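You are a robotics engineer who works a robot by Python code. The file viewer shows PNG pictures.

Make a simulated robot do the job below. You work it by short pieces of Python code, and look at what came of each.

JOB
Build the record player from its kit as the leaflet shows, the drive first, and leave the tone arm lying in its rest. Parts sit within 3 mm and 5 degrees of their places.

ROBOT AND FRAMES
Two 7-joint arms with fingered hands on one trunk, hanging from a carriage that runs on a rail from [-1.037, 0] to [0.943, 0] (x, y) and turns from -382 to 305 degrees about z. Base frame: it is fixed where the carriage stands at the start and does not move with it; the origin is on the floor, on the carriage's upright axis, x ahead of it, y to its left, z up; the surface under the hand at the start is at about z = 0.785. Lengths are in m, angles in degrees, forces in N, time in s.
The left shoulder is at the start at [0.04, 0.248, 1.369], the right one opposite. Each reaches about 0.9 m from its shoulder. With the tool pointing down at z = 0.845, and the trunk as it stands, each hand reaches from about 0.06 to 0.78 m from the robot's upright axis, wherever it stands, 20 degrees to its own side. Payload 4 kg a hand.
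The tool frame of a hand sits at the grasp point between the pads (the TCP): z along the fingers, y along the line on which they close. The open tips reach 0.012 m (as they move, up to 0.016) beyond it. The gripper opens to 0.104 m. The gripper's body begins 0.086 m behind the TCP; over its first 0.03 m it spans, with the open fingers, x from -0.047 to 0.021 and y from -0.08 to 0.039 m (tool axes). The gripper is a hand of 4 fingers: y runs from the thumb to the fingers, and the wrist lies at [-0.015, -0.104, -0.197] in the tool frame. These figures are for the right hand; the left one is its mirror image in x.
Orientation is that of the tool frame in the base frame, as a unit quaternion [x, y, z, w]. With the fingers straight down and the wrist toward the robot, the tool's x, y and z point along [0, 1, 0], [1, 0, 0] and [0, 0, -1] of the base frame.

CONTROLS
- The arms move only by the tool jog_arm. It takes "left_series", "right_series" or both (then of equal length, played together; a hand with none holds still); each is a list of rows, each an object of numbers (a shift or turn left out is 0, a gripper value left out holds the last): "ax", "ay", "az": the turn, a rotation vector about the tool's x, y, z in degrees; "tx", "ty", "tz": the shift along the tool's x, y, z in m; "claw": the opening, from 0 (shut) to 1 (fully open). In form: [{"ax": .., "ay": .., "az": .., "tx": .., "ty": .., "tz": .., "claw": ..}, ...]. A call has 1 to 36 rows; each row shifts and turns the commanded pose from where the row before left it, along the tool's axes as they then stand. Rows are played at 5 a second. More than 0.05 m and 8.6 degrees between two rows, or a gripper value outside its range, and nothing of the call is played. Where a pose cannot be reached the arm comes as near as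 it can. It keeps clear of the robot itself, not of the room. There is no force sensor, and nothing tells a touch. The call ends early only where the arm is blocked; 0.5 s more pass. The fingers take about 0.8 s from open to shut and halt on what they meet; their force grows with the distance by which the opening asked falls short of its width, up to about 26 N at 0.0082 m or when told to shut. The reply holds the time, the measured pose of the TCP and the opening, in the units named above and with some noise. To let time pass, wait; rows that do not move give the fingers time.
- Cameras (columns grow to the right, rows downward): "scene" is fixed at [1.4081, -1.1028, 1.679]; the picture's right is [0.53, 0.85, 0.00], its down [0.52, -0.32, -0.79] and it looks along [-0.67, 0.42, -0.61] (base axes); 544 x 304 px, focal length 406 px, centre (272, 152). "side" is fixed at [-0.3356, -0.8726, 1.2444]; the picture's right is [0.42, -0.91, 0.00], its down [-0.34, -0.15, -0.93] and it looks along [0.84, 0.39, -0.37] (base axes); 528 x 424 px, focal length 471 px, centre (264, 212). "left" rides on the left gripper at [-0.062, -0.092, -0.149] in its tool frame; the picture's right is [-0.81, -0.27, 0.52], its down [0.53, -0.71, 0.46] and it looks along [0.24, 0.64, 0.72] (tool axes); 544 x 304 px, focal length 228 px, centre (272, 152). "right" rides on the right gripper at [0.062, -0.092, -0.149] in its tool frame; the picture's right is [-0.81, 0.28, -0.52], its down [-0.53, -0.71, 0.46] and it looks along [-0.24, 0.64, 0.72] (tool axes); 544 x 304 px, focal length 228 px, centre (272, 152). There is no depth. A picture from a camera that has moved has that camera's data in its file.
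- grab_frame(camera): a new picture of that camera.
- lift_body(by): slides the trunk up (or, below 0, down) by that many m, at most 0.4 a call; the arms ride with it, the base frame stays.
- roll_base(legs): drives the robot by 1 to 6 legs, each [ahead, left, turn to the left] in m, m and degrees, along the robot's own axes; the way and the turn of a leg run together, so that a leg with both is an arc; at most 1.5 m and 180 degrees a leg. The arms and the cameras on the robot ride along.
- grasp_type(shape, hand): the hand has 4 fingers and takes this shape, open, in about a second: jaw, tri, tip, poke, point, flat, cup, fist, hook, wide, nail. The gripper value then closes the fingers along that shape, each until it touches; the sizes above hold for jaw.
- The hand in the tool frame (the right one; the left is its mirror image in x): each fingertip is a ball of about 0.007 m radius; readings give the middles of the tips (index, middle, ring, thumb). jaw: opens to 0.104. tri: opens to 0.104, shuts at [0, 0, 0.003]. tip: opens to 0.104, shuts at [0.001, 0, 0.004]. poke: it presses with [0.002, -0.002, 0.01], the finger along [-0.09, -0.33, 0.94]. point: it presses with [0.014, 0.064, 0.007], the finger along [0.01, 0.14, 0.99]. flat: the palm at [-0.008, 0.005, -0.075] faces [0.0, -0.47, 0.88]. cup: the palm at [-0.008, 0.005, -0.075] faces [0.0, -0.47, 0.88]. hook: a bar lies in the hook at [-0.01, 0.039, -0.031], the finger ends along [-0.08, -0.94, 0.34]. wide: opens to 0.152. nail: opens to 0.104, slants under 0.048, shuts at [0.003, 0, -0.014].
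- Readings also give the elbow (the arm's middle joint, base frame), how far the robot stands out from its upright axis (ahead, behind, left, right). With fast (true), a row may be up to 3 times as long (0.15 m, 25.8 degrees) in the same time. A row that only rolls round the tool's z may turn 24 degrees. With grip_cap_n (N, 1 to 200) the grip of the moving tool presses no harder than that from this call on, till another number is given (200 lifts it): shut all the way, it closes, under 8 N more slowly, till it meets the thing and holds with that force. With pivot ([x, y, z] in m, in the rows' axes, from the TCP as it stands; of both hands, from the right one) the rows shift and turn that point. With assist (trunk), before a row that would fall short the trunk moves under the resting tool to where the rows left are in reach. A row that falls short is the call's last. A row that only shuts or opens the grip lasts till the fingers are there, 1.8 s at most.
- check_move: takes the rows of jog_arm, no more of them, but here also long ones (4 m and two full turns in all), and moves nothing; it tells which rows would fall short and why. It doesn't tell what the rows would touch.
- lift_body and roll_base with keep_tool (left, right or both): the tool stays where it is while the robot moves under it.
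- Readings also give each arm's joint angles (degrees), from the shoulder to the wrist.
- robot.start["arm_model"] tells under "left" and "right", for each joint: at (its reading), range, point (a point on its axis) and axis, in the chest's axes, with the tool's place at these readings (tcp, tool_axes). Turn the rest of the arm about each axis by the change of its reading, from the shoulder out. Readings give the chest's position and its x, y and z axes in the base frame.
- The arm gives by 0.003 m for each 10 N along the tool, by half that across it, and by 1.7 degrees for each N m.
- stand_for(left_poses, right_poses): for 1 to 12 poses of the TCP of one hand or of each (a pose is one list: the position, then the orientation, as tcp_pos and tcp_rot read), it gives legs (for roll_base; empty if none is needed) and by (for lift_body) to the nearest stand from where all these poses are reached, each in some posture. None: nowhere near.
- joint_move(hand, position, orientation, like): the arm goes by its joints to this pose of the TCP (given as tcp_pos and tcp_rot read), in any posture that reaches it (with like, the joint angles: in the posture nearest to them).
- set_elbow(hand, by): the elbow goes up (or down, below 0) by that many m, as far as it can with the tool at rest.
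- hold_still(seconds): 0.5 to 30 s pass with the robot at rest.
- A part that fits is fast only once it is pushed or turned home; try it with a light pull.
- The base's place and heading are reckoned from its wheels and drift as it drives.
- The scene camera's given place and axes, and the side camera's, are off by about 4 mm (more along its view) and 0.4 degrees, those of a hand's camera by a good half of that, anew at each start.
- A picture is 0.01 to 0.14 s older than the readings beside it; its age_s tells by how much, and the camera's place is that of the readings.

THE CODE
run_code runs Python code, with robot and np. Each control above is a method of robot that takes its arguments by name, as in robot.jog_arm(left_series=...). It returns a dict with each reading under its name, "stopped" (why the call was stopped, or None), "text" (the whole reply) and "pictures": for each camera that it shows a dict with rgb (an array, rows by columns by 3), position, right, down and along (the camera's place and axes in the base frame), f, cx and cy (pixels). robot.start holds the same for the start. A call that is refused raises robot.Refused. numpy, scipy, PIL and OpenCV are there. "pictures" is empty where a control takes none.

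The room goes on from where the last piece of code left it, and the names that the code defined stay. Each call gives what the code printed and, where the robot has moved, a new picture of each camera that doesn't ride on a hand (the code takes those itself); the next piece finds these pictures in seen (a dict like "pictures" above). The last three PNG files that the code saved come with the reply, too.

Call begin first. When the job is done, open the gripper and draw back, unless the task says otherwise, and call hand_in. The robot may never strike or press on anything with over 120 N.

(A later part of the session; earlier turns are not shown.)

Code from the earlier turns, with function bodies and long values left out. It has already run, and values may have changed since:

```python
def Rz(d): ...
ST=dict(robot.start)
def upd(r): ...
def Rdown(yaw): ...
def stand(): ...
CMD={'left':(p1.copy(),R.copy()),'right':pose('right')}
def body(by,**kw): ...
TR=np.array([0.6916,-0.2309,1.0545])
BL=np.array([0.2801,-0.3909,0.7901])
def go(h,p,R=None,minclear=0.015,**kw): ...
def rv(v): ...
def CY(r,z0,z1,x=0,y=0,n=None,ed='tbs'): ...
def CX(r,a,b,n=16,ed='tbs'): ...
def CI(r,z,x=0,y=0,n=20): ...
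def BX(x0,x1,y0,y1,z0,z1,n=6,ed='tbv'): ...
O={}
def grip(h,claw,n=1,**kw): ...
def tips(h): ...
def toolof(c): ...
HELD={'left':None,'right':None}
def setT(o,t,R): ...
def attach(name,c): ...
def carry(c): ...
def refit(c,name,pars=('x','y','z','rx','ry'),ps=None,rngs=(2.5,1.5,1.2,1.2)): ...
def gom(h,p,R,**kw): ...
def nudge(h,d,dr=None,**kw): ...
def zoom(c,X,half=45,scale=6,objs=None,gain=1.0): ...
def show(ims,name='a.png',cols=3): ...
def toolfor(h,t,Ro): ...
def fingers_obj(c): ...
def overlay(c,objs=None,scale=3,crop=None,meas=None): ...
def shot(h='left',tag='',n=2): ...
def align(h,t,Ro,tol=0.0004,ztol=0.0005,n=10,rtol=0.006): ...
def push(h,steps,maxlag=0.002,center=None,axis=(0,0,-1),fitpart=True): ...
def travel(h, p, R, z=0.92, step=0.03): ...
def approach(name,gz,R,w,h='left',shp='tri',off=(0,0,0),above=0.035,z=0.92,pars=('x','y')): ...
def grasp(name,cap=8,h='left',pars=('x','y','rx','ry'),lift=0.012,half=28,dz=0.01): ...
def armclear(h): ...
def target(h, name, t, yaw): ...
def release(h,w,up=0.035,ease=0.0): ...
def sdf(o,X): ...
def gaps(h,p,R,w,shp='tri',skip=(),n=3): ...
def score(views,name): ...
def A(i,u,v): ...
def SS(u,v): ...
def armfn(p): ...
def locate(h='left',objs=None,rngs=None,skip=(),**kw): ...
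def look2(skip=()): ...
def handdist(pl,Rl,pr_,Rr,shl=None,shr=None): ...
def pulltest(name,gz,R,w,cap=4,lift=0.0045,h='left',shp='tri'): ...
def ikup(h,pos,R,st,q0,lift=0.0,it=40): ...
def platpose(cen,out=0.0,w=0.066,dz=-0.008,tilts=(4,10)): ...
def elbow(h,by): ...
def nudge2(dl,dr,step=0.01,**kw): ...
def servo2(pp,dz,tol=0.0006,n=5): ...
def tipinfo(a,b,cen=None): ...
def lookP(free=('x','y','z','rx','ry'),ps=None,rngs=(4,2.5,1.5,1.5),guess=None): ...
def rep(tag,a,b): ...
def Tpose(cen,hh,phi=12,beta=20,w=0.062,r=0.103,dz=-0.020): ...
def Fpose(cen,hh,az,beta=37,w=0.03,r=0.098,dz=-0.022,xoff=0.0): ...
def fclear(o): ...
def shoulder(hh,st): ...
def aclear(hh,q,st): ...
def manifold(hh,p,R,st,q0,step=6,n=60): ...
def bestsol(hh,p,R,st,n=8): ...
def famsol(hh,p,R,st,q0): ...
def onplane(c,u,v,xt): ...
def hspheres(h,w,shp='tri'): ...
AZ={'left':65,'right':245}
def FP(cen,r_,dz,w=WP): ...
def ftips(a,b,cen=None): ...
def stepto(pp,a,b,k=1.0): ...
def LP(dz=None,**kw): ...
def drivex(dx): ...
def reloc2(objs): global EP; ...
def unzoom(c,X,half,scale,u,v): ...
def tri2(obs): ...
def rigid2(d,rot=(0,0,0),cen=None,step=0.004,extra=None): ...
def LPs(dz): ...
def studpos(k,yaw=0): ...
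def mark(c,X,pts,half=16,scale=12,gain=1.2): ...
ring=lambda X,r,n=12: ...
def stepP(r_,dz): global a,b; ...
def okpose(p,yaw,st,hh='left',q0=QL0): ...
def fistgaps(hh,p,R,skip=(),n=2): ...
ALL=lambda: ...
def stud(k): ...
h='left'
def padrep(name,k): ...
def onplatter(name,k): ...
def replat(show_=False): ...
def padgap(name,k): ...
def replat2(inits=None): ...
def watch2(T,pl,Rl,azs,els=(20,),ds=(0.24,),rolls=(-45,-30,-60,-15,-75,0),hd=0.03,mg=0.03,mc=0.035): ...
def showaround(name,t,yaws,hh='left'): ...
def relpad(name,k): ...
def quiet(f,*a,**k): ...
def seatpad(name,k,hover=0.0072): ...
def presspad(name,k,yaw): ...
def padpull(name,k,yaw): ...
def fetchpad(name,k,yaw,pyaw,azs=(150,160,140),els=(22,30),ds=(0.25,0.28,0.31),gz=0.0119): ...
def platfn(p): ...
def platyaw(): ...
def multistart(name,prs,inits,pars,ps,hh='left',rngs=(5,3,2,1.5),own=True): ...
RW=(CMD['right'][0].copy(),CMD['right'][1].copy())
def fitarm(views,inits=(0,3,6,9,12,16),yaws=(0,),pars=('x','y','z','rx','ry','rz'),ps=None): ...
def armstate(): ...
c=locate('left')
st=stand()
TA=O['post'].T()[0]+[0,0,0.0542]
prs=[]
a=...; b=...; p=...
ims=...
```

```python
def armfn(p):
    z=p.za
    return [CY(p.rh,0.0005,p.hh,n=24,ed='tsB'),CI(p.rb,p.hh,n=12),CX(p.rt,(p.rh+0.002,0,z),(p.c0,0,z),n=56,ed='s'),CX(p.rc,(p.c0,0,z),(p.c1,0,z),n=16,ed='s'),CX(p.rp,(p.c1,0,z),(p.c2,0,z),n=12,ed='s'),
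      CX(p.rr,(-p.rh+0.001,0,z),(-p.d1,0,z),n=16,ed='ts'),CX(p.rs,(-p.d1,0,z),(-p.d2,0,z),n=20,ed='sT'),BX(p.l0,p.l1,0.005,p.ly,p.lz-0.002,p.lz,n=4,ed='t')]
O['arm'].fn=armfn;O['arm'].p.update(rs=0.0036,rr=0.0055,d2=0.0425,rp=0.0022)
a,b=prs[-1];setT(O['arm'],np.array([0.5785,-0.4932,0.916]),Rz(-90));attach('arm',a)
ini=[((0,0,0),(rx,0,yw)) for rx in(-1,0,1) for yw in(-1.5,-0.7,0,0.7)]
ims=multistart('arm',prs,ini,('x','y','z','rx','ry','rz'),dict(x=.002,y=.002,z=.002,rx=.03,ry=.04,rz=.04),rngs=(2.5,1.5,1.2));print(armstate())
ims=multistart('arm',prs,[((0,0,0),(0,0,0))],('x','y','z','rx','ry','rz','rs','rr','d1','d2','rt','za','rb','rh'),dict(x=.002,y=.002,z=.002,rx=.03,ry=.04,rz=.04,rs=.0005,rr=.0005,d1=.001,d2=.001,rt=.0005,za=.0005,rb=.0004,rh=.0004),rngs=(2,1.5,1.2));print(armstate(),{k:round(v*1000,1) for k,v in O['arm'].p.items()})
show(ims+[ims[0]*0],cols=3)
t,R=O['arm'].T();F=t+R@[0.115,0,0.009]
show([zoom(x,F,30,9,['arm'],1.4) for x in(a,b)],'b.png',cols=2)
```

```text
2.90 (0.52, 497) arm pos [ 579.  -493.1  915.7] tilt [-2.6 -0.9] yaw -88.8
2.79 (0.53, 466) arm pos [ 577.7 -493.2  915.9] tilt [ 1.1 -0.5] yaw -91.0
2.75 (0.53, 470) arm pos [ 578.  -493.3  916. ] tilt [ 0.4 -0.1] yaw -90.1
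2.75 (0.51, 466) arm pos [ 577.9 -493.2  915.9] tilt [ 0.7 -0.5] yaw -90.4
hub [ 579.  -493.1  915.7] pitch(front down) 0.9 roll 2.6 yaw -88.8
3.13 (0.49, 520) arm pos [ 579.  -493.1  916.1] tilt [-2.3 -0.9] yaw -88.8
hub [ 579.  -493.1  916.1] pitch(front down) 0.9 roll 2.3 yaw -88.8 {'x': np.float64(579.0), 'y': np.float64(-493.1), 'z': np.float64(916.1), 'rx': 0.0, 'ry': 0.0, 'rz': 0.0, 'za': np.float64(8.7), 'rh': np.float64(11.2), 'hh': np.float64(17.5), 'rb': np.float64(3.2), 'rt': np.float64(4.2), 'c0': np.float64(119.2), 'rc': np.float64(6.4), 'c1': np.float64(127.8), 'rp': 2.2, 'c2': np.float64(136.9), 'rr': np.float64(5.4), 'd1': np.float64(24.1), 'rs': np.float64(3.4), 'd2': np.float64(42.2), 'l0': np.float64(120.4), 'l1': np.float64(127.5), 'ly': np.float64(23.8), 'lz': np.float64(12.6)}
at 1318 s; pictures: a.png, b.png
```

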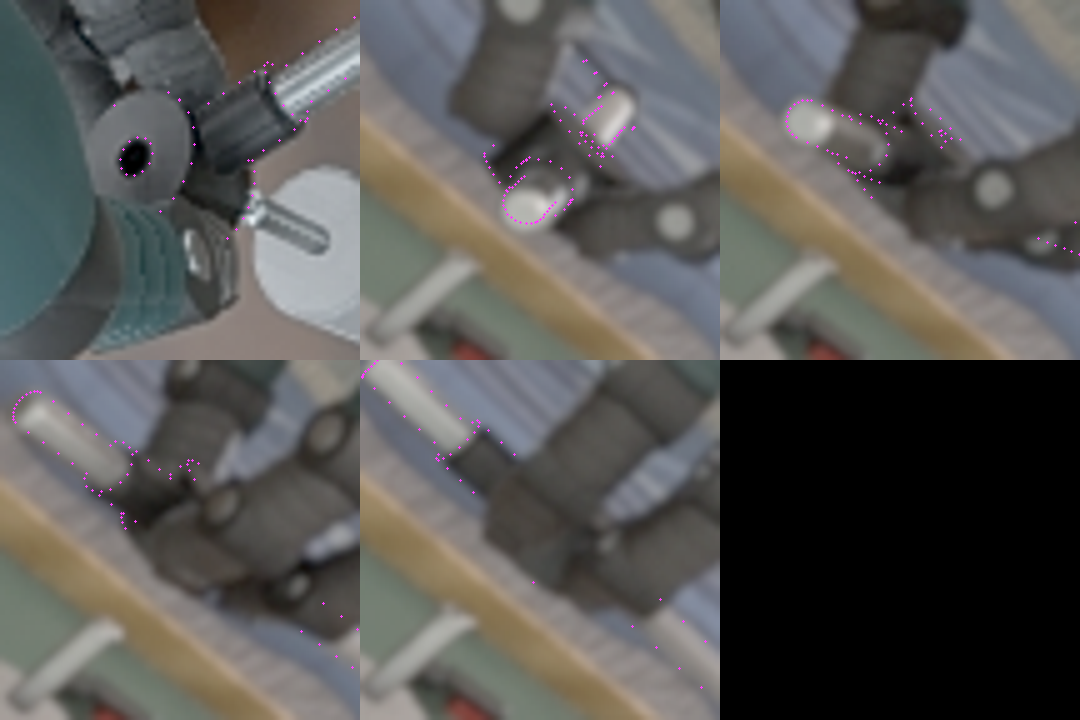

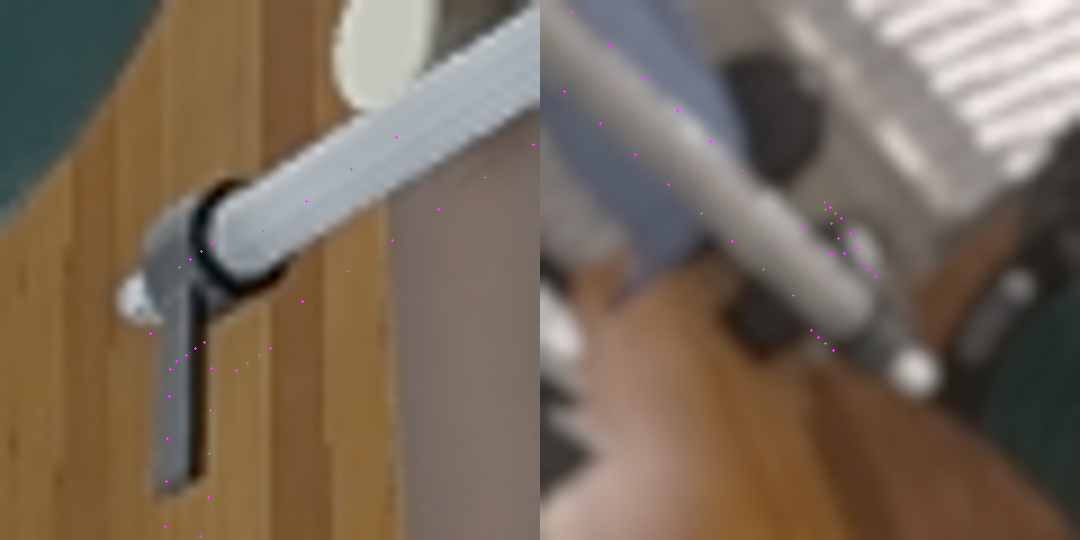

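```python
PEG,res=tri2([(a,unzoom(a,F,30,9,136,300)),(b,unzoom(b,F,30,9,915-540,372))]);print(np.round(PEG*1000,1),res)
t,R=O['arm'].T();hubc=t+R@[0,0,0.009];d=PEG-hubc;print(np.linalg.norm(d),np.degrees(np.arctan2(d[1],d[0])),np.degrees(np.arcsin(d[2]/np.linalg.norm(d))))
O['arm'].p.update(za=0.009,rh=0.0109,rt=0.004)
ex=d/np.linalg.norm(d);ey=np.cross([0,0,1],ex);ey/=np.linalg.norm(ey);R1=np.c_[ex,ey,np.cross(ex,ey)]
setT(O['arm'],hubc-[0.0008,0,0]-R1@[0,0,0.009],R1);attach('arm',a)
ims=multistart('arm',prs,[((dx,0,0),(0,ry,0)) for dx in(-0.0007,0,0.0007) for ry in(-2,0,2)],('x','y','z','rx','ry','rz'),dict(x=.001,y=.001,z=.001,rx=.03,ry=.006,rz=.006),rngs=(2,1.5,1.2));print(armstate())
show(ims+[ims[0]*0],cols=3)
show([zoom(x,F,30,9,['arm'],1.4) for x in(a,b)],'b.png',cols=2)
```

```text
[ 575.4 -630.   924. ] [0.36, 0.36]
0.13688139541763913 -91.35868240056008 -0.42437841196644394
2.86 (0.54, 492) arm pos [ 577.5 -493.1  916.1] tilt [ 2.  -0.4] yaw -91.0
2.83 (0.53, 484) arm pos [ 577.7 -493.1  916.1] tilt [ 1.7 -0.4] yaw -91.0
2.83 (0.53, 486) arm pos [ 577.9 -493.2  916.1] tilt [ 0.4 -0.3] yaw -91.0
2.83 (0.54, 484) arm pos [ 577.4 -493.2  916.1] tilt [ 2.1 -0.3] yaw -91.0
hub [ 577.5 -493.1  916.1] pitch(front down) 0.3 roll -2.0 yaw -91.0
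at 1318 s; pictures: a.png, b.png
```

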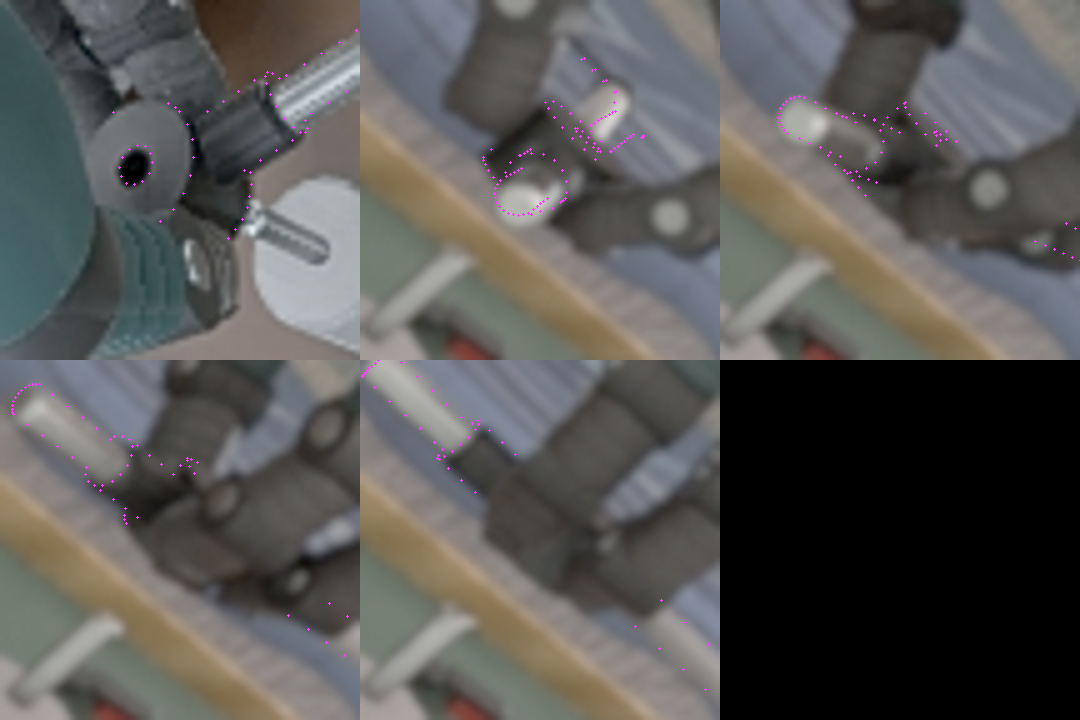

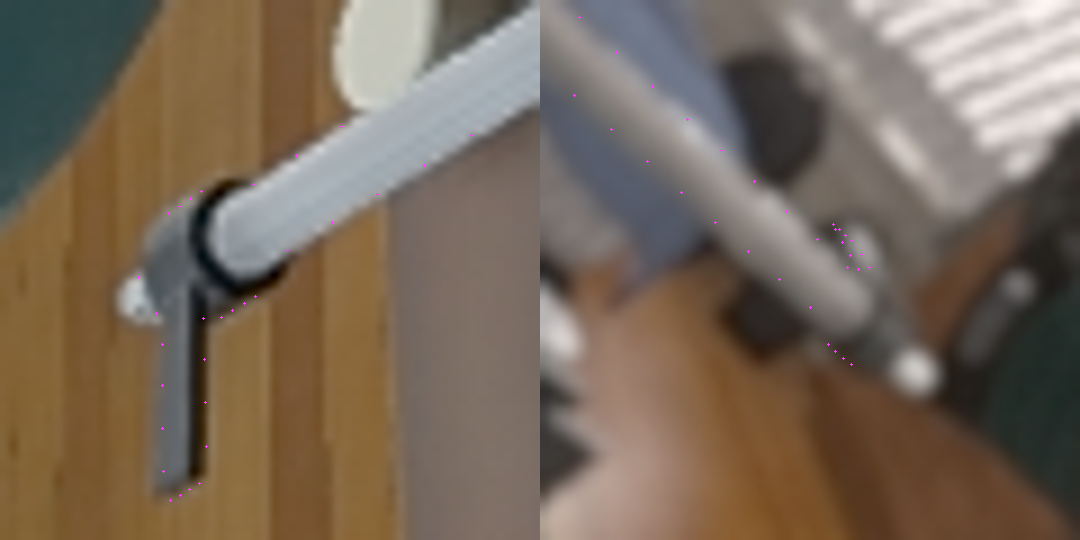

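```python
def armnow(prior=0.02,show_=False):
    a,b=look2();t0,R0=O['arm'].T();ims=multistart('arm',[(a,b)],[((0,0,0),(rx,0,yw)) for rx in(-0.8,0,0.8) for yw in(-0.7,0,0.7)],('x','y','z','rx','ry','rz'),dict(x=.0007,y=.0007,z=.0007,rx=prior,ry=.01,rz=.01),rngs=(2,1.5,1.2));print(armstate(),'shift',np.round((O['arm'].T()[0]-t0)*1000,1));return a,b
t,R=O['arm'].T();setT(O['arm'],t+[0.0003,0,0],rv(R[:,0]*np.radians(2.0))@R);print(armstate());attach('arm',a)
a,b=armnow()
p,R=toolfor('left',TA+[0,0,0.033],Rz(-90));gom('left',p,R,quiet=True,step=0.006);align('left',TA+[0,0,0.033],Rz(-90),tol=0.0007,ztol=0.001,n=4)
a,b=armnow()
t,R=O['arm'].T();F=t+R@[0.11,0,0.0]
show([zoom(x,t+[0,0,0.003],30,8,None,1.5) for x in(a,b)]+[zoom(x,F,30,8,None,1.5) for x in(a,b)],cols=2)
```

```text
hub [ 577.8 -493.1  916.1] pitch(front down) 0.3 roll 0.0 yaw -91.0
0.95 (0.47, 134) arm pos [ 578.  -493.3  916.1] tilt [ 0.4 -0.7] yaw -91.2
0.94 (0.46, 134) arm pos [ 578.  -493.3  916.1] tilt [ 0.3 -0.7] yaw -91.2
0.94 (0.49, 139) arm pos [ 578.  -493.4  916.1] tilt [ 0.3 -0.6] yaw -91.1
0.94 (0.49, 138) arm pos [ 578.  -493.4  916.1] tilt [ 0.3 -0.6] yaw -91.2
hub [ 578.  -493.3  916.1] pitch(front down) 0.7 roll -0.4 yaw -91.2 shift [ 0.2 -0.2 -0.1]
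Traceback (most recent call last):
  File "code203", line 5, in <module>
    p,R=toolfor('left',TA+[0,0,0.033],Rz(-90));gom('left',p,R,quiet=True,step=0.006);align('left',TA+[0,0,0.033],Rz(-90),tol=0.0007,ztol=0.001,n=4)
                                               ~~~^^^^^^^^^^^^^^^^^^^^^^^^^^^^^^^^^^
  File "code31", line 27, in gom
    def gom(h,p,R,**kw): return go(h,*m2r(p,R),**kw)
                                ~~^^^^^^^^^^^^^^^^^^
  File "code13", line 29, in go
    if pc_ is not None and pc_[0]<minclear: raise Off('leaflet clearance %s'%(pc_,))
                                            ^^^^^^^^^^^^^^^^^^^^^^^^^^^^^^^^^^^^^^^^
Off: leaflet clearance (-0.0, 0.906, 27.1, array([ 56.,  77., -86., 117.,  85., -32., -35.]))
at 1318 s; pictures: none, as the robot has not moved
```

```python
for k,v in list(globals().items()):
    if isinstance(v,np.ndarray) and v.shape==(3,) and v.dtype.kind=='f' and ((0.2<v[0]<0.75 and -0.42<v[1]<-0.2 and 0.75<v[2]<1.1) or abs(np.linalg.norm(v)-1)<1e-6): print(k,v)
```

```text
nl [ 0.0285 -0.8742  0.4847]
Lc [ 0.483 -0.312  0.922]
TL [ 0.269  -0.2454  1.0532]
TR [ 0.6916 -0.2309  1.0545]
BL [ 0.2801 -0.3909  0.7901]
ex [-0.0237 -0.9997 -0.0074]
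ey [ 0.9997 -0.0237  0.    ]
out [-0.4226 -0.9063  0.    ]
ax [ 0.1988 -0.1085  0.974 ]
at 1318 s; pictures: none, as the robot has not moved
```

```python
def _mk(TL=TL.copy(),e1=(TR-TL)/np.linalg.norm(TR-TL),e2=(BL-TL)/np.linalg.norm(BL-TL),W=float(np.linalg.norm(TR-TL)),H=float(np.linalg.norm(BL-TL))):
    def dleaf(X):
        X=np.atleast_2d(X)-TL;a=np.clip(X@e1,0,W);b=np.clip(X@e2,0,H)
        return np.linalg.norm(X-a[:,None]*e1-b[:,None]*e2,axis=1)
    print(W,H,e1@e2);return dleaf
dleaf=_mk();print(armclear('left'),armclear('right'))
p,R=toolfor('left',TA+[0,0,0.033],Rz(-90));gom('left',p,R,quiet=True,step=0.006);align('left',TA+[0,0,0.033],Rz(-90),tol=0.0007,ztol=0.001,n=4)
a,b=armnow()
t,R=O['arm'].T();FE=t+R@[0.11,0,0.0]
show([zoom(x,t+[0,0,0.003],30,8,None,1.5) for x in(a,b)]+[zoom(x,FE,30,8,None,1.5) for x in(a,b)],cols=2)
```

```text
0.4228506828657132 0.3008572252747139 0.017600383409875343
0.196 0.038
align 2 err [0.49 0.05 0.34] [0.02 0.21 0.04]
0.91 (0.49, 137) arm pos [ 577.1 -492.9  905. ] tilt [-0.5 -1.1] yaw -90.0
0.91 (0.48, 135) arm pos [ 577.  -493.   904.9] tilt [-0.5 -1.1] yaw -90.0
0.89 (0.49, 136) arm pos [ 577.3 -493.   905. ] tilt [-1.1 -1.2] yaw -90.3
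0.88 (0.51, 137) arm pos [ 577.1 -492.9  905.1] tilt [-0.1 -0.9] yaw -89.9
hub [ 577.1 -492.9  905. ] pitch(front down) 1.1 roll 0.5 yaw -90.0 shift [0.5 0.4 0. ]
at 1320 s; pictures: scene, side, a.png
```

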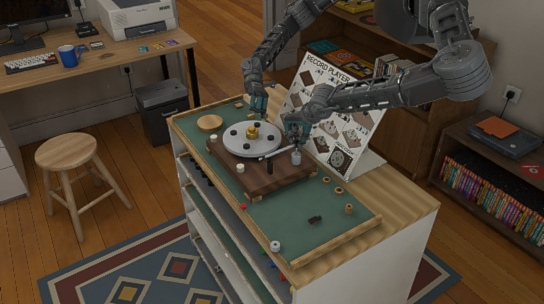

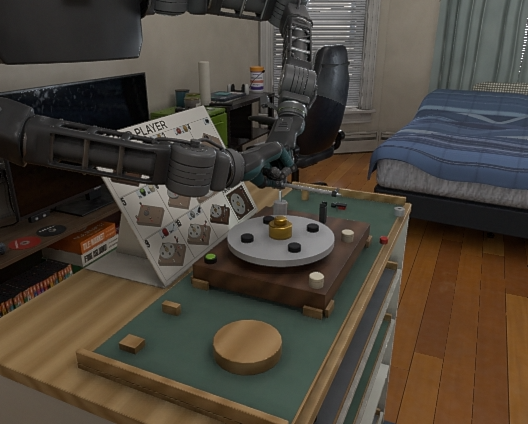

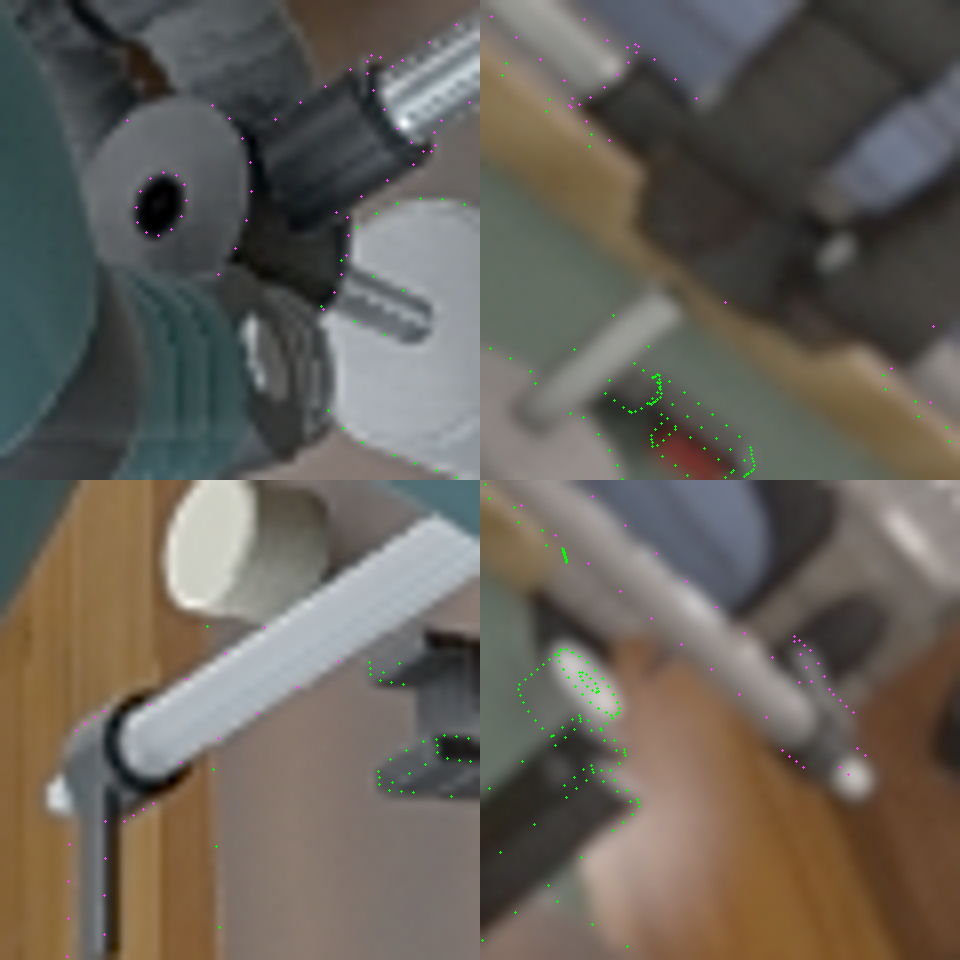

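```python
align('left',TA+[0,0,0.0292],Rz(-90),tol=0.0003,n=8,rtol=0.008)
c,lag=push('left',[0.002,0.002,0.003,0.004,0.004,0.003],center=TA,maxlag=0.0018)
a,b=armnow()
t,R=O['arm'].T();FE=t+R@[0.10,0,0.003]
show([zoom(x,t+[0,0,0.003],30,8,None,1.5) for x in(a,b)]+[zoom(x,FE,30,8,None,1.5) for x in(a,b)],cols=2)
```

```text
align 8 err [-0.25 -0.25 -0.24] [ 0.05 -0.16  0.05]
  cmd 2.0 lag -0.5 [ 577.2 -493.   899.3]  slip [-0.5  0.3 -0.5] (0.5, 79)
  cmd 4.0 lag -0.2 [ 577.2 -493.   897.5]  slip [0.7 0.7 1. ] (0.46, 81)
  cmd 7.0 lag -0.8 [ 576.7 -493.7  894. ]  slip [-0.6  0.2 -0.7] (0.48, 79)
  cmd 11.0 lag -0.8 [ 577.1 -492.9  889.9]  slip [0.7 0.5 1. ] (0.49, 86)
  cmd 15.0 lag -1.3 [ 577.4 -492.7  885.4]  slip [0.8 0.2 0.8] (0.46, 95)
  cmd 18.0 lag -0.8 [ 577.4 -492.9  882.9]  slip [-0.3  0.4  0.5] (0.49, 71)
0.70 (0.53, 118) arm pos [ 576.8 -493.   882.6] tilt [0.1 0.5] yaw -88.5
0.69 (0.53, 112) arm pos [ 576.5 -493.1  882.6] tilt [0.2 1. ] yaw -89.5
0.68 (0.54, 115) arm pos [ 576.6 -493.   882.5] tilt [0.2 0.8] yaw -89.0
0.67 (0.57, 117) arm pos [ 576.5 -493.   882.6] tilt [0.5 0.5] yaw -89.6
hub [ 576.8 -493.   882.6] pitch(front down) -0.5 roll -0.1 yaw -88.5 shift [-0.5 -0.1 -0.3]
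at 1328 s; pictures: scene, side, a.png
```

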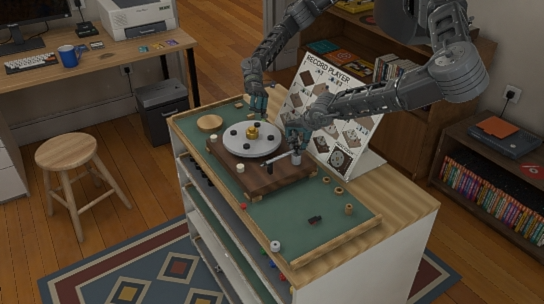

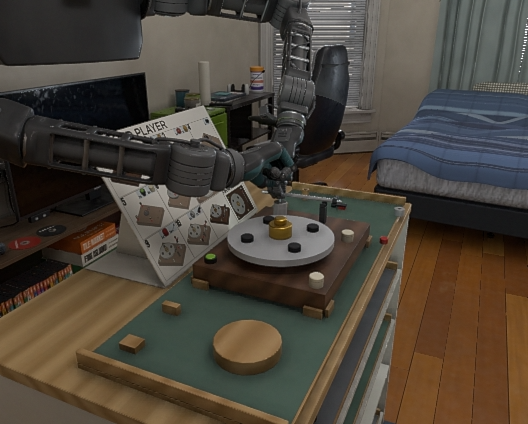

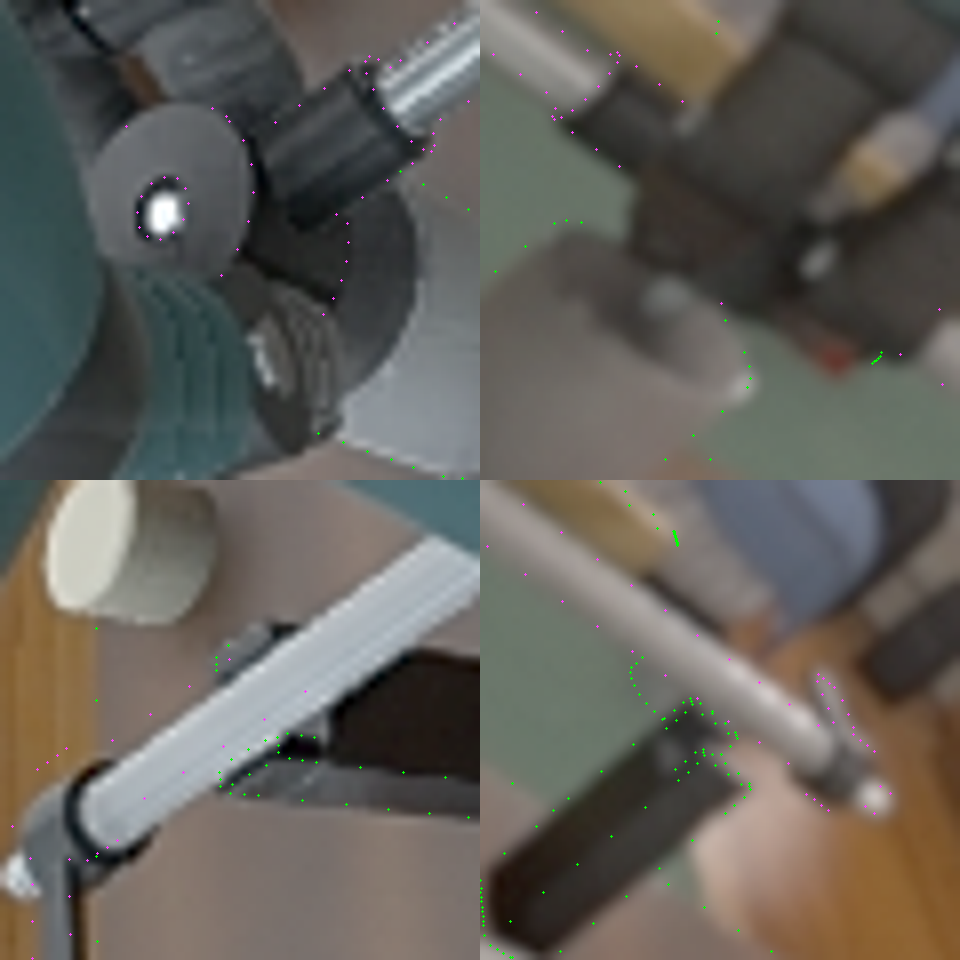

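```python
PEG,res=tri2([(a,unzoom(a,FE,30,8,20,877-480)),(b,unzoom(b,FE,30,8,875-480,797-480))]);print(np.round(PEG*1000,1),res)
def frompeg(PEG,roll=0):
    t,R=O['arm'].T();hubc=t+R@[0,0,0.009];e1=PEG-hubc;print('len %.1f'%(np.linalg.norm(e1)*1000));e1/=np.linalg.norm(e1);e2=np.cross([0,0,1],e1);e2/=np.linalg.norm(e2);R1=np.c_[e1,e2,np.cross(e1,e2)];setT(O['arm'],hubc-R1@[0,0,0.009],R1);print(armstate())
frompeg(PEG);attach('arm',a)
print(refit([a,b],'arm',('x','y','z','ry','rz'),dict(x=.0005,y=.0005,z=.0005,ry=.005,rz=.005),(1.5,1.2)),armstate());attach('arm',a)
show([zoom(x,FE,30,8,['arm','rest'],1.5) for x in(a,b)],cols=2);print(tips('left'),O['rest'].T()[0])
```

```text
[ 584.  -628.9  891.7] [0.28, 0.28]
len 136.2
hub [ 576.9 -492.9  882.6] pitch(front down) -0.1 roll 0.0 yaw -87.0
(0.5, 132) hub [ 576.9 -492.9  882.6] pitch(front down) -0.1 roll 0.1 yaw -86.9
[[-0.0077  0.0148  0.0043]
 [ 0.01    0.0149  0.005 ]
 [ 0.0248 -0.0042 -0.0665]
 [ 0.0006 -0.0139  0.0043]] [ 0.5767 -0.5935  0.825 ]
at 1328 s; pictures: a.png
```

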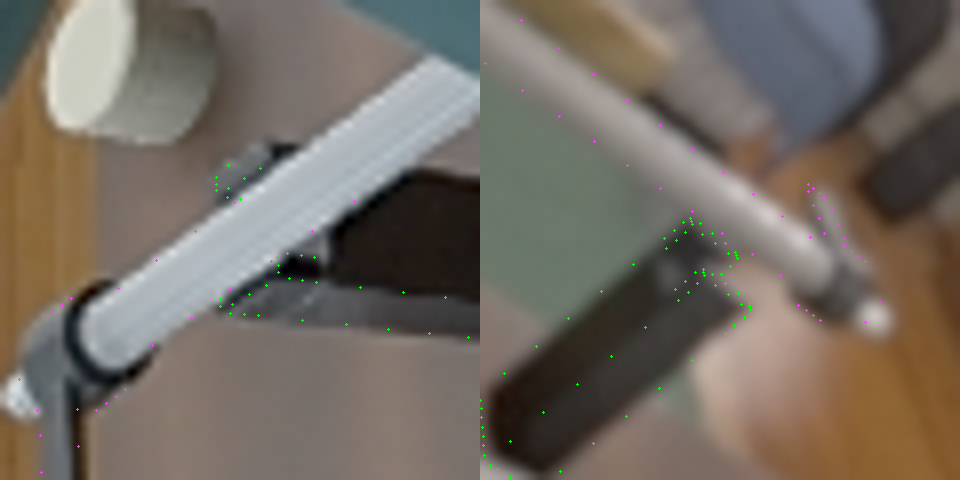

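```python
def armyaw(yaws=np.arange(-95,-83,0.75),pitches=(-1,0.5,2)):
    a,b=look2(skip=('post',));t,R=O['arm'].T();res=[]
    for yw in yaws:
        for pt_ in pitches:
            setT(O['arm'],t,Rz(yw)@rv([0,np.radians(pt_),0]));res.append((score([a,b],'arm'),yw,pt_))
    res.sort(reverse=True);best=None
    for s_,yw,pt_ in res[:4]:
        setT(O['arm'],t,Rz(yw)@rv([0,np.radians(pt_),0]));r=refit([a,b],'arm',('x','y','z','ry','rx','rz'),dict(x=.0004,y=.0004,z=.0005,rx=.005,ry=.01,rz=.01),(2,1.5,1.2));s2=score([a,b],'arm')
        if best is None or s2>best[0]: best=(s2,r,O['arm'].T())
    setT(O['arm'],*best[2]);attach('arm',a);print('%.2f'%best[0],best[1],armstate());R=O['arm'].T()[1];return a,b,np.degrees(np.arctan2(R[1,0],R[0,0]))
def turnabout(deg,dz=0):
    c_=O['arm'].T()[0];rel=CMD['left'][0]-c_;rel=np.r_[-HELD['left'][1][:2]*0,0]
    nudge('left',[0,0,dz],np.array([0,0,np.radians(deg)]),check=False)
yw=-86.9
for i in range(4):
    turnabout((-90.1-yw)*0.8);a,b,yw=armyaw()
    if abs(yw+90.1)<0.5: break
t,R=O['arm'].T();FE=t+R@[0.10,0,0.003]
show([zoom(x,FE,30,8,['arm','rest'],1.5) for x in(a,b)],cols=2)
```

```text
0.87 (0.46, 135) hub [ 576.5 -492.7  882.4] pitch(front down) -0.7 roll -0.2 yaw -89.2
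0.84 (0.51, 132) hub [ 576.4 -492.6  883.2] pitch(front down) -0.6 roll -0.2 yaw -93.5
0.92 (0.46, 131) hub [ 576.8 -493.   883.4] pitch(front down) 0.0 roll -0.3 yaw -91.3
0.91 (0.45, 129) hub [ 576.7 -493.4  883.3] pitch(front down) -0.7 roll 0.1 yaw -89.9
at 1331 s; pictures: scene, side, a.png
```

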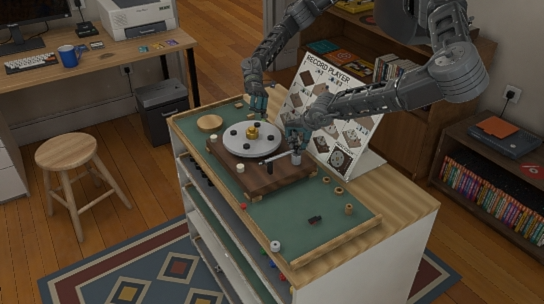

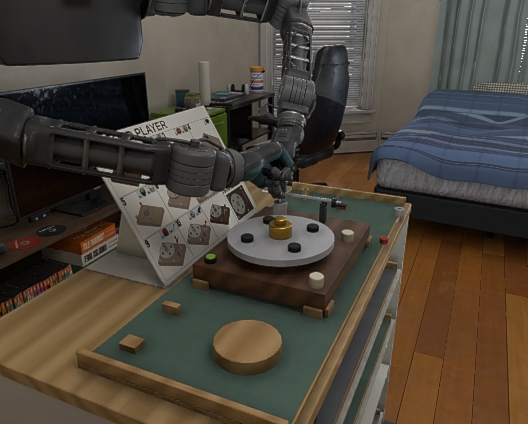

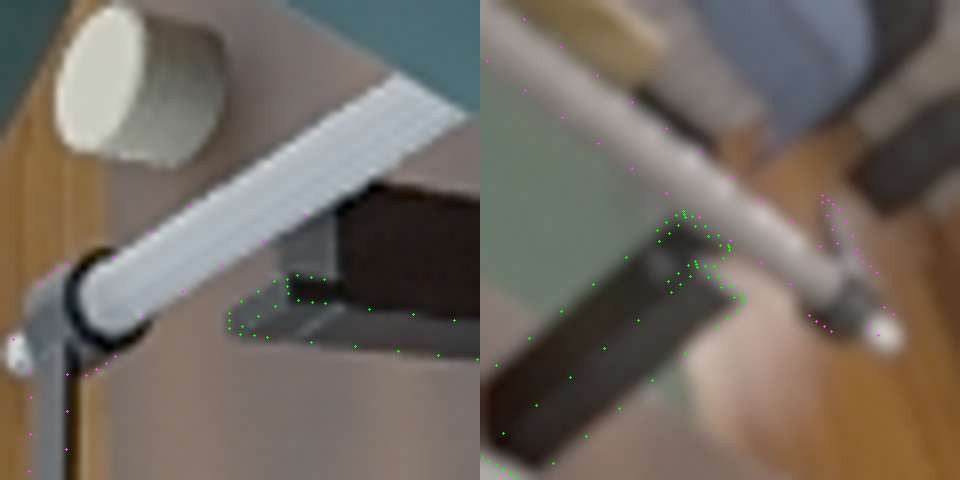

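```python
for dz in(-0.004,-0.003,-0.002):
    body(dz);carry(shot('left'));a,b,yw=armyaw()
    if abs(yw+90.1)>1.3: break
t,R=O['arm'].T();FE=t+R@[0.10,0,0.003]
show([zoom(x,t+[0,0,0.003],30,8,None,1.5) for x in(a,b)]+[zoom(x,FE,30,8,None,1.5) for x in(a,b)],cols=2)
```

```text
0.87 (0.47, 126) hub [ 576.9 -493.2  879.4] pitch(front down) -0.8 roll 0.0 yaw -88.9
0.79 (0.5, 120) hub [ 576.6 -493.2  876.4] pitch(front down) -0.1 roll -0.4 yaw -89.4
0.77 (0.51, 115) hub [ 576.7 -493.1  874. ] pitch(front down) -0.9 roll 0.1 yaw -89.0
at 1333 s; pictures: scene, side, a.png
```

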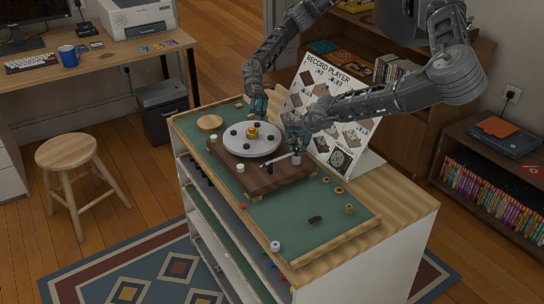

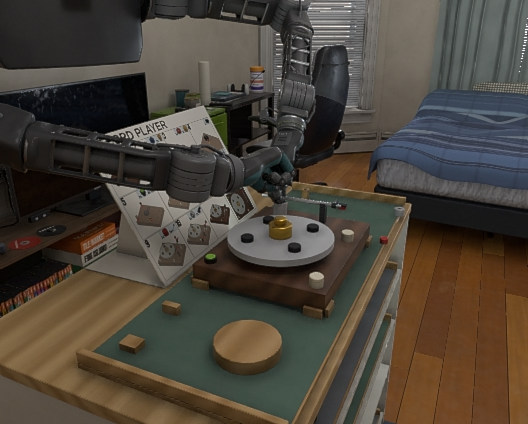

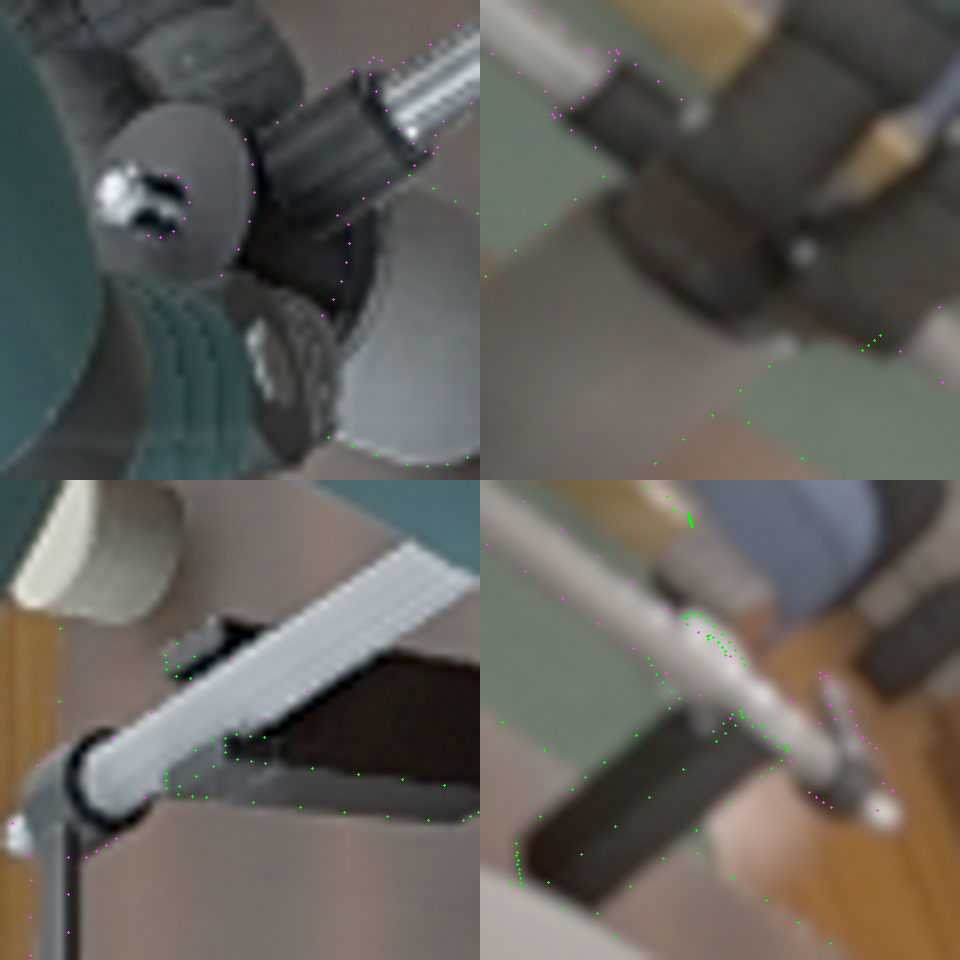

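```python
body(-0.002);a,b,yw=armyaw();z1=toolof(a)[0][2]
grip('left',0,grip_cap_n=16);body(-0.005);a,b,yw=armyaw();print('hand moved %.1f'%((toolof(a)[0][2]-z1)*1000))
body(0.005)
release('left',0.034,up=0.045)
setT(O['arm'],TA,Rz(-90));O['arm'].use=False
def armmeas():
    a,b=look2(skip=('post','arm'));t=O['arm'].T()[0];res=[]
    for yw in(-91,-90,-89):
        for pt_ in(-0.7,0,0.7):
            setT(O['arm'],t,Rz(yw)@rv([0,np.radians(pt_),0]));r=refit([a,b],'arm',('x','y','z','rx','ry','rz'),dict(x=.0007,y=.0007,z=.001,rx=.02,ry=.01,rz=.01),(2,1.5,1.2));res.append((score([a,b],'arm'),r,O['arm'].T()))
    res.sort(key=lambda x:-x[0]);setT(O['arm'],*res[0][2]);print('%.2f'%res[0][0],res[0][1],armstate());return a,b
a,b=armmeas();t,R=O['arm'].T();FE=t+R@[0.10,0,0.003]
show([zoom(x,t+[0,0,0.003],30,8,None,1.5) for x in(a,b)]+[zoom(x,FE,30,8,None,1.5) for x in(a,b)],cols=2)
```

```text
0.81 (0.51, 120) hub [ 576.6 -493.2  873.1] pitch(front down) 0.2 roll -0.5 yaw -89.5
0.71 (0.48, 97) hub [ 576.4 -493.1  872. ] pitch(front down) 2.1 roll 0.2 yaw -91.0
hand moved -1.6
0.97 (0.45, 182) hub [ 577.1 -493.1  872.9] pitch(front down) -0.0 roll 0.1 yaw -90.6
at 1339 s; pictures: scene, side, a.png
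```

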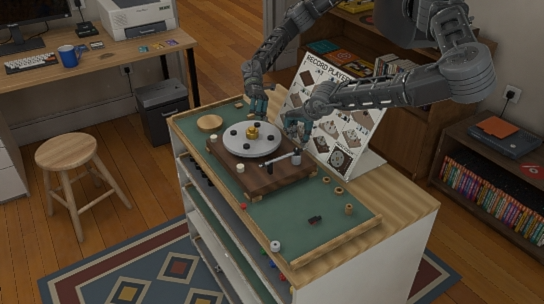

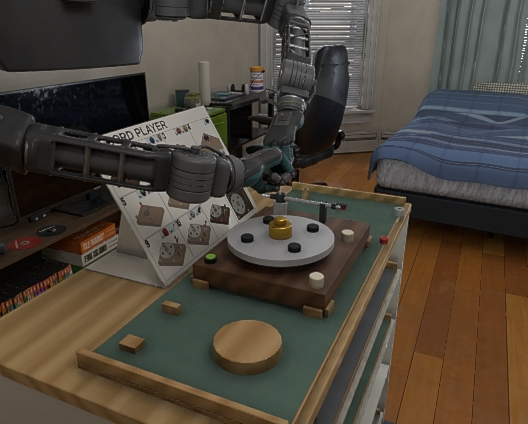

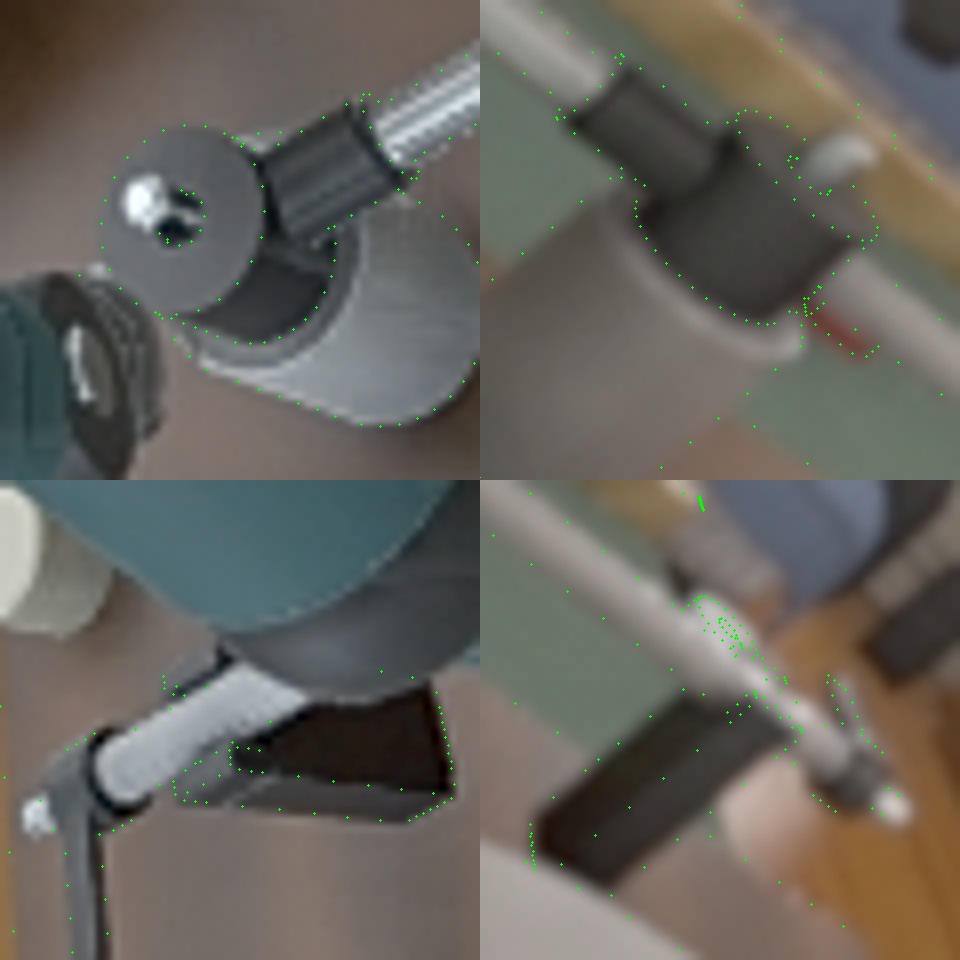

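```python
O['arm'].use=True;O['post'].p['h']=0.0545
body(0.011)
tC=np.array([0.5770,-0.4932,0.8905])
g=O['cap'].T()[0]+[0,0,0.0125];print(gaps('left',g,Rdown(210),0.029,skip=('cap',),n=2),okpose(g,210,stand()))
approach('cap',0.0125,Rdown(210),0.029,z=0.935)
im=grasp('cap',cap=7,dz=0.0055,half=24);show(im,cols=4)
```

```text
[('plinth', 25.4), ('arm', 73.1)] (53.5, 0.135)
seen (0.32, 26) moved [ 0.7 -0.1  0. ]
servo 5 err [ 0.95 -1.3   0.12] [-0.06 -0.3  -0.26]
before (0.37, 27) cap pos [ 625.4 -719.6  795. ] tilt [ 2.4 -0.6] yaw 0.0
closed (0.46, 7) cap pos [ 626. -719.  795.] tilt [ 0.2 -0.5] yaw 0.0 w 0.0168 [[-9.0, 12.2, 3.8], [9.0, 14.0, 3.9], [-0.6, -19.9, 3.3]]
lifted (0.38, 2) cap pos [ 624.1 -717.3  805.5] tilt [0.2 0. ] yaw -0.1 shift [-1.1  1.1  0. ]
at 1352 s; pictures: scene, side, a.png
```

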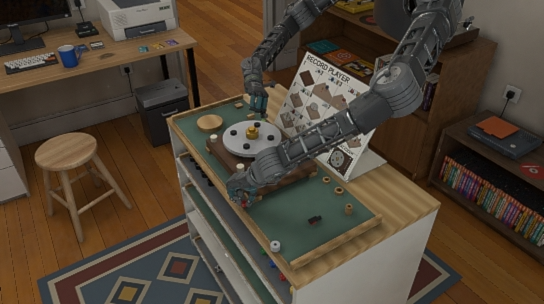

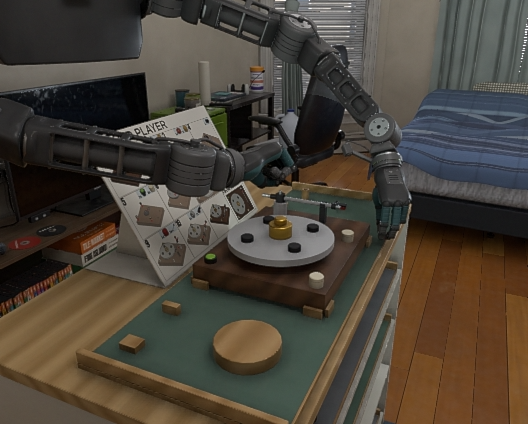

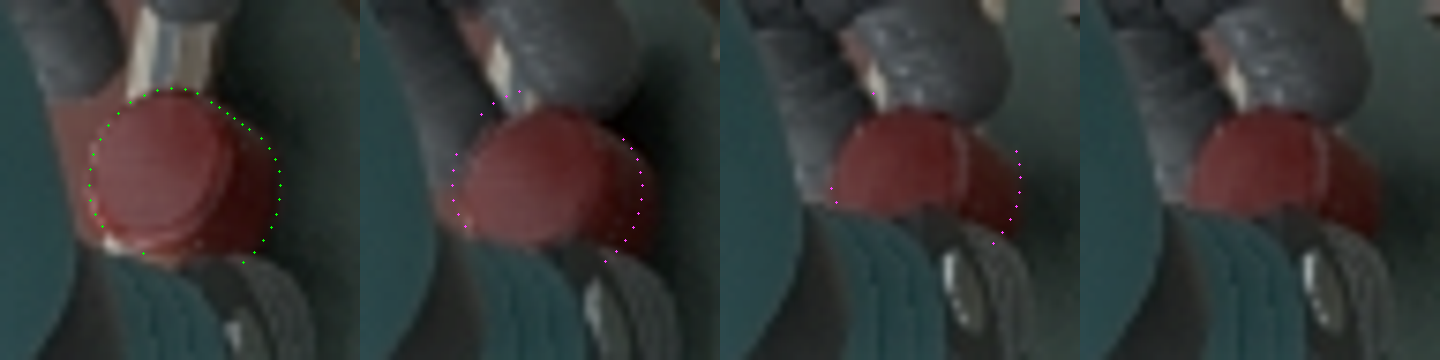

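```python
print(tips('left'))
go(h,[*CMD[h][0][:2],0.94],step=0.015,quiet=True)
p,R=target(h,'cap',tC+[0,0,0.03],215);travel(h,p,R,z=0.94)
prs=showaround('cap',tC+[0,0,0.025],(262,238,212))
ims=multistart('cap',prs,[((0,0,dz),(rx,ry,0)) for dz in(0,0.0015) for rx in(-8,0,8) for ry in(-8,0,8)],('x','y','z','rx','ry'),dict(x=.002,y=.002,z=.002,rx=.12,ry=.12),rngs=(4,2.5,1.5,1.5))
t=O['cap'].T()[0]
show([x[90:270,90:270].repeat(2,0).repeat(2,1) for x in ims]+[zoom(prs[-1][0],t+[0,0,0.005],18,10,[],1.5)]+[zoom(x[1],t+[0,0,0.005],18,10,[],1.5) for x in prs],cols=4)
```

```text
[[-0.0087  0.0094  0.0047]
 [ 0.0077  0.0098  0.0045]
 [ 0.0254 -0.006  -0.0624]
 [ 0.     -0.0158  0.0034]]
(0.21, 363) platter pos [ 413.  -562.7  872.2] tilt [-0.3  0.4] yaw -1.0
[-1.  -0.4 -0.4 -1.5  1.9 -0.2] [-1.   0.6 -0.8  0.8  0.3 -0.5] [ 329.3 -427.3  982.7]
(0.22, 370) platter pos [ 413.1 -562.9  872.2] tilt [-0.2  0.5] yaw -1.0
[-0.4  0.2 -0.5 -0.1 -0.   0.9] [-0.8  0.5 -0.9  0.5  0.1  0. ] [ 329.5 -427.3  982.4]
(0.24, 290) platter pos [ 412.9 -563.   872. ] tilt [-0.2  0.4] yaw -1.0
[-1.5 -0.3 -0.3 -1.5  1.4 -0.7] [-1.1  0.6 -1.2  0.  -0.7 -0.5] [ 329.4 -426.9  981.9]
2.99 (0.43, 45) cap pos [ 575.2 -490.6  916. ] tilt [-2.3 -3.9] yaw 2.8
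2.96 (0.42, 44) cap pos [ 575.2 -490.6  915.9] tilt [-3. -4.] yaw 2.5
2.96 (0.42, 46) cap pos [ 575.3 -490.6  916. ] tilt [-2.6 -4.2] yaw 2.7
2.95 (0.44, 46) cap pos [ 575.2 -490.6  916. ] tilt [-2.1 -3.8] yaw 3.0
at 1362 s; pictures: scene, side, a.png
```

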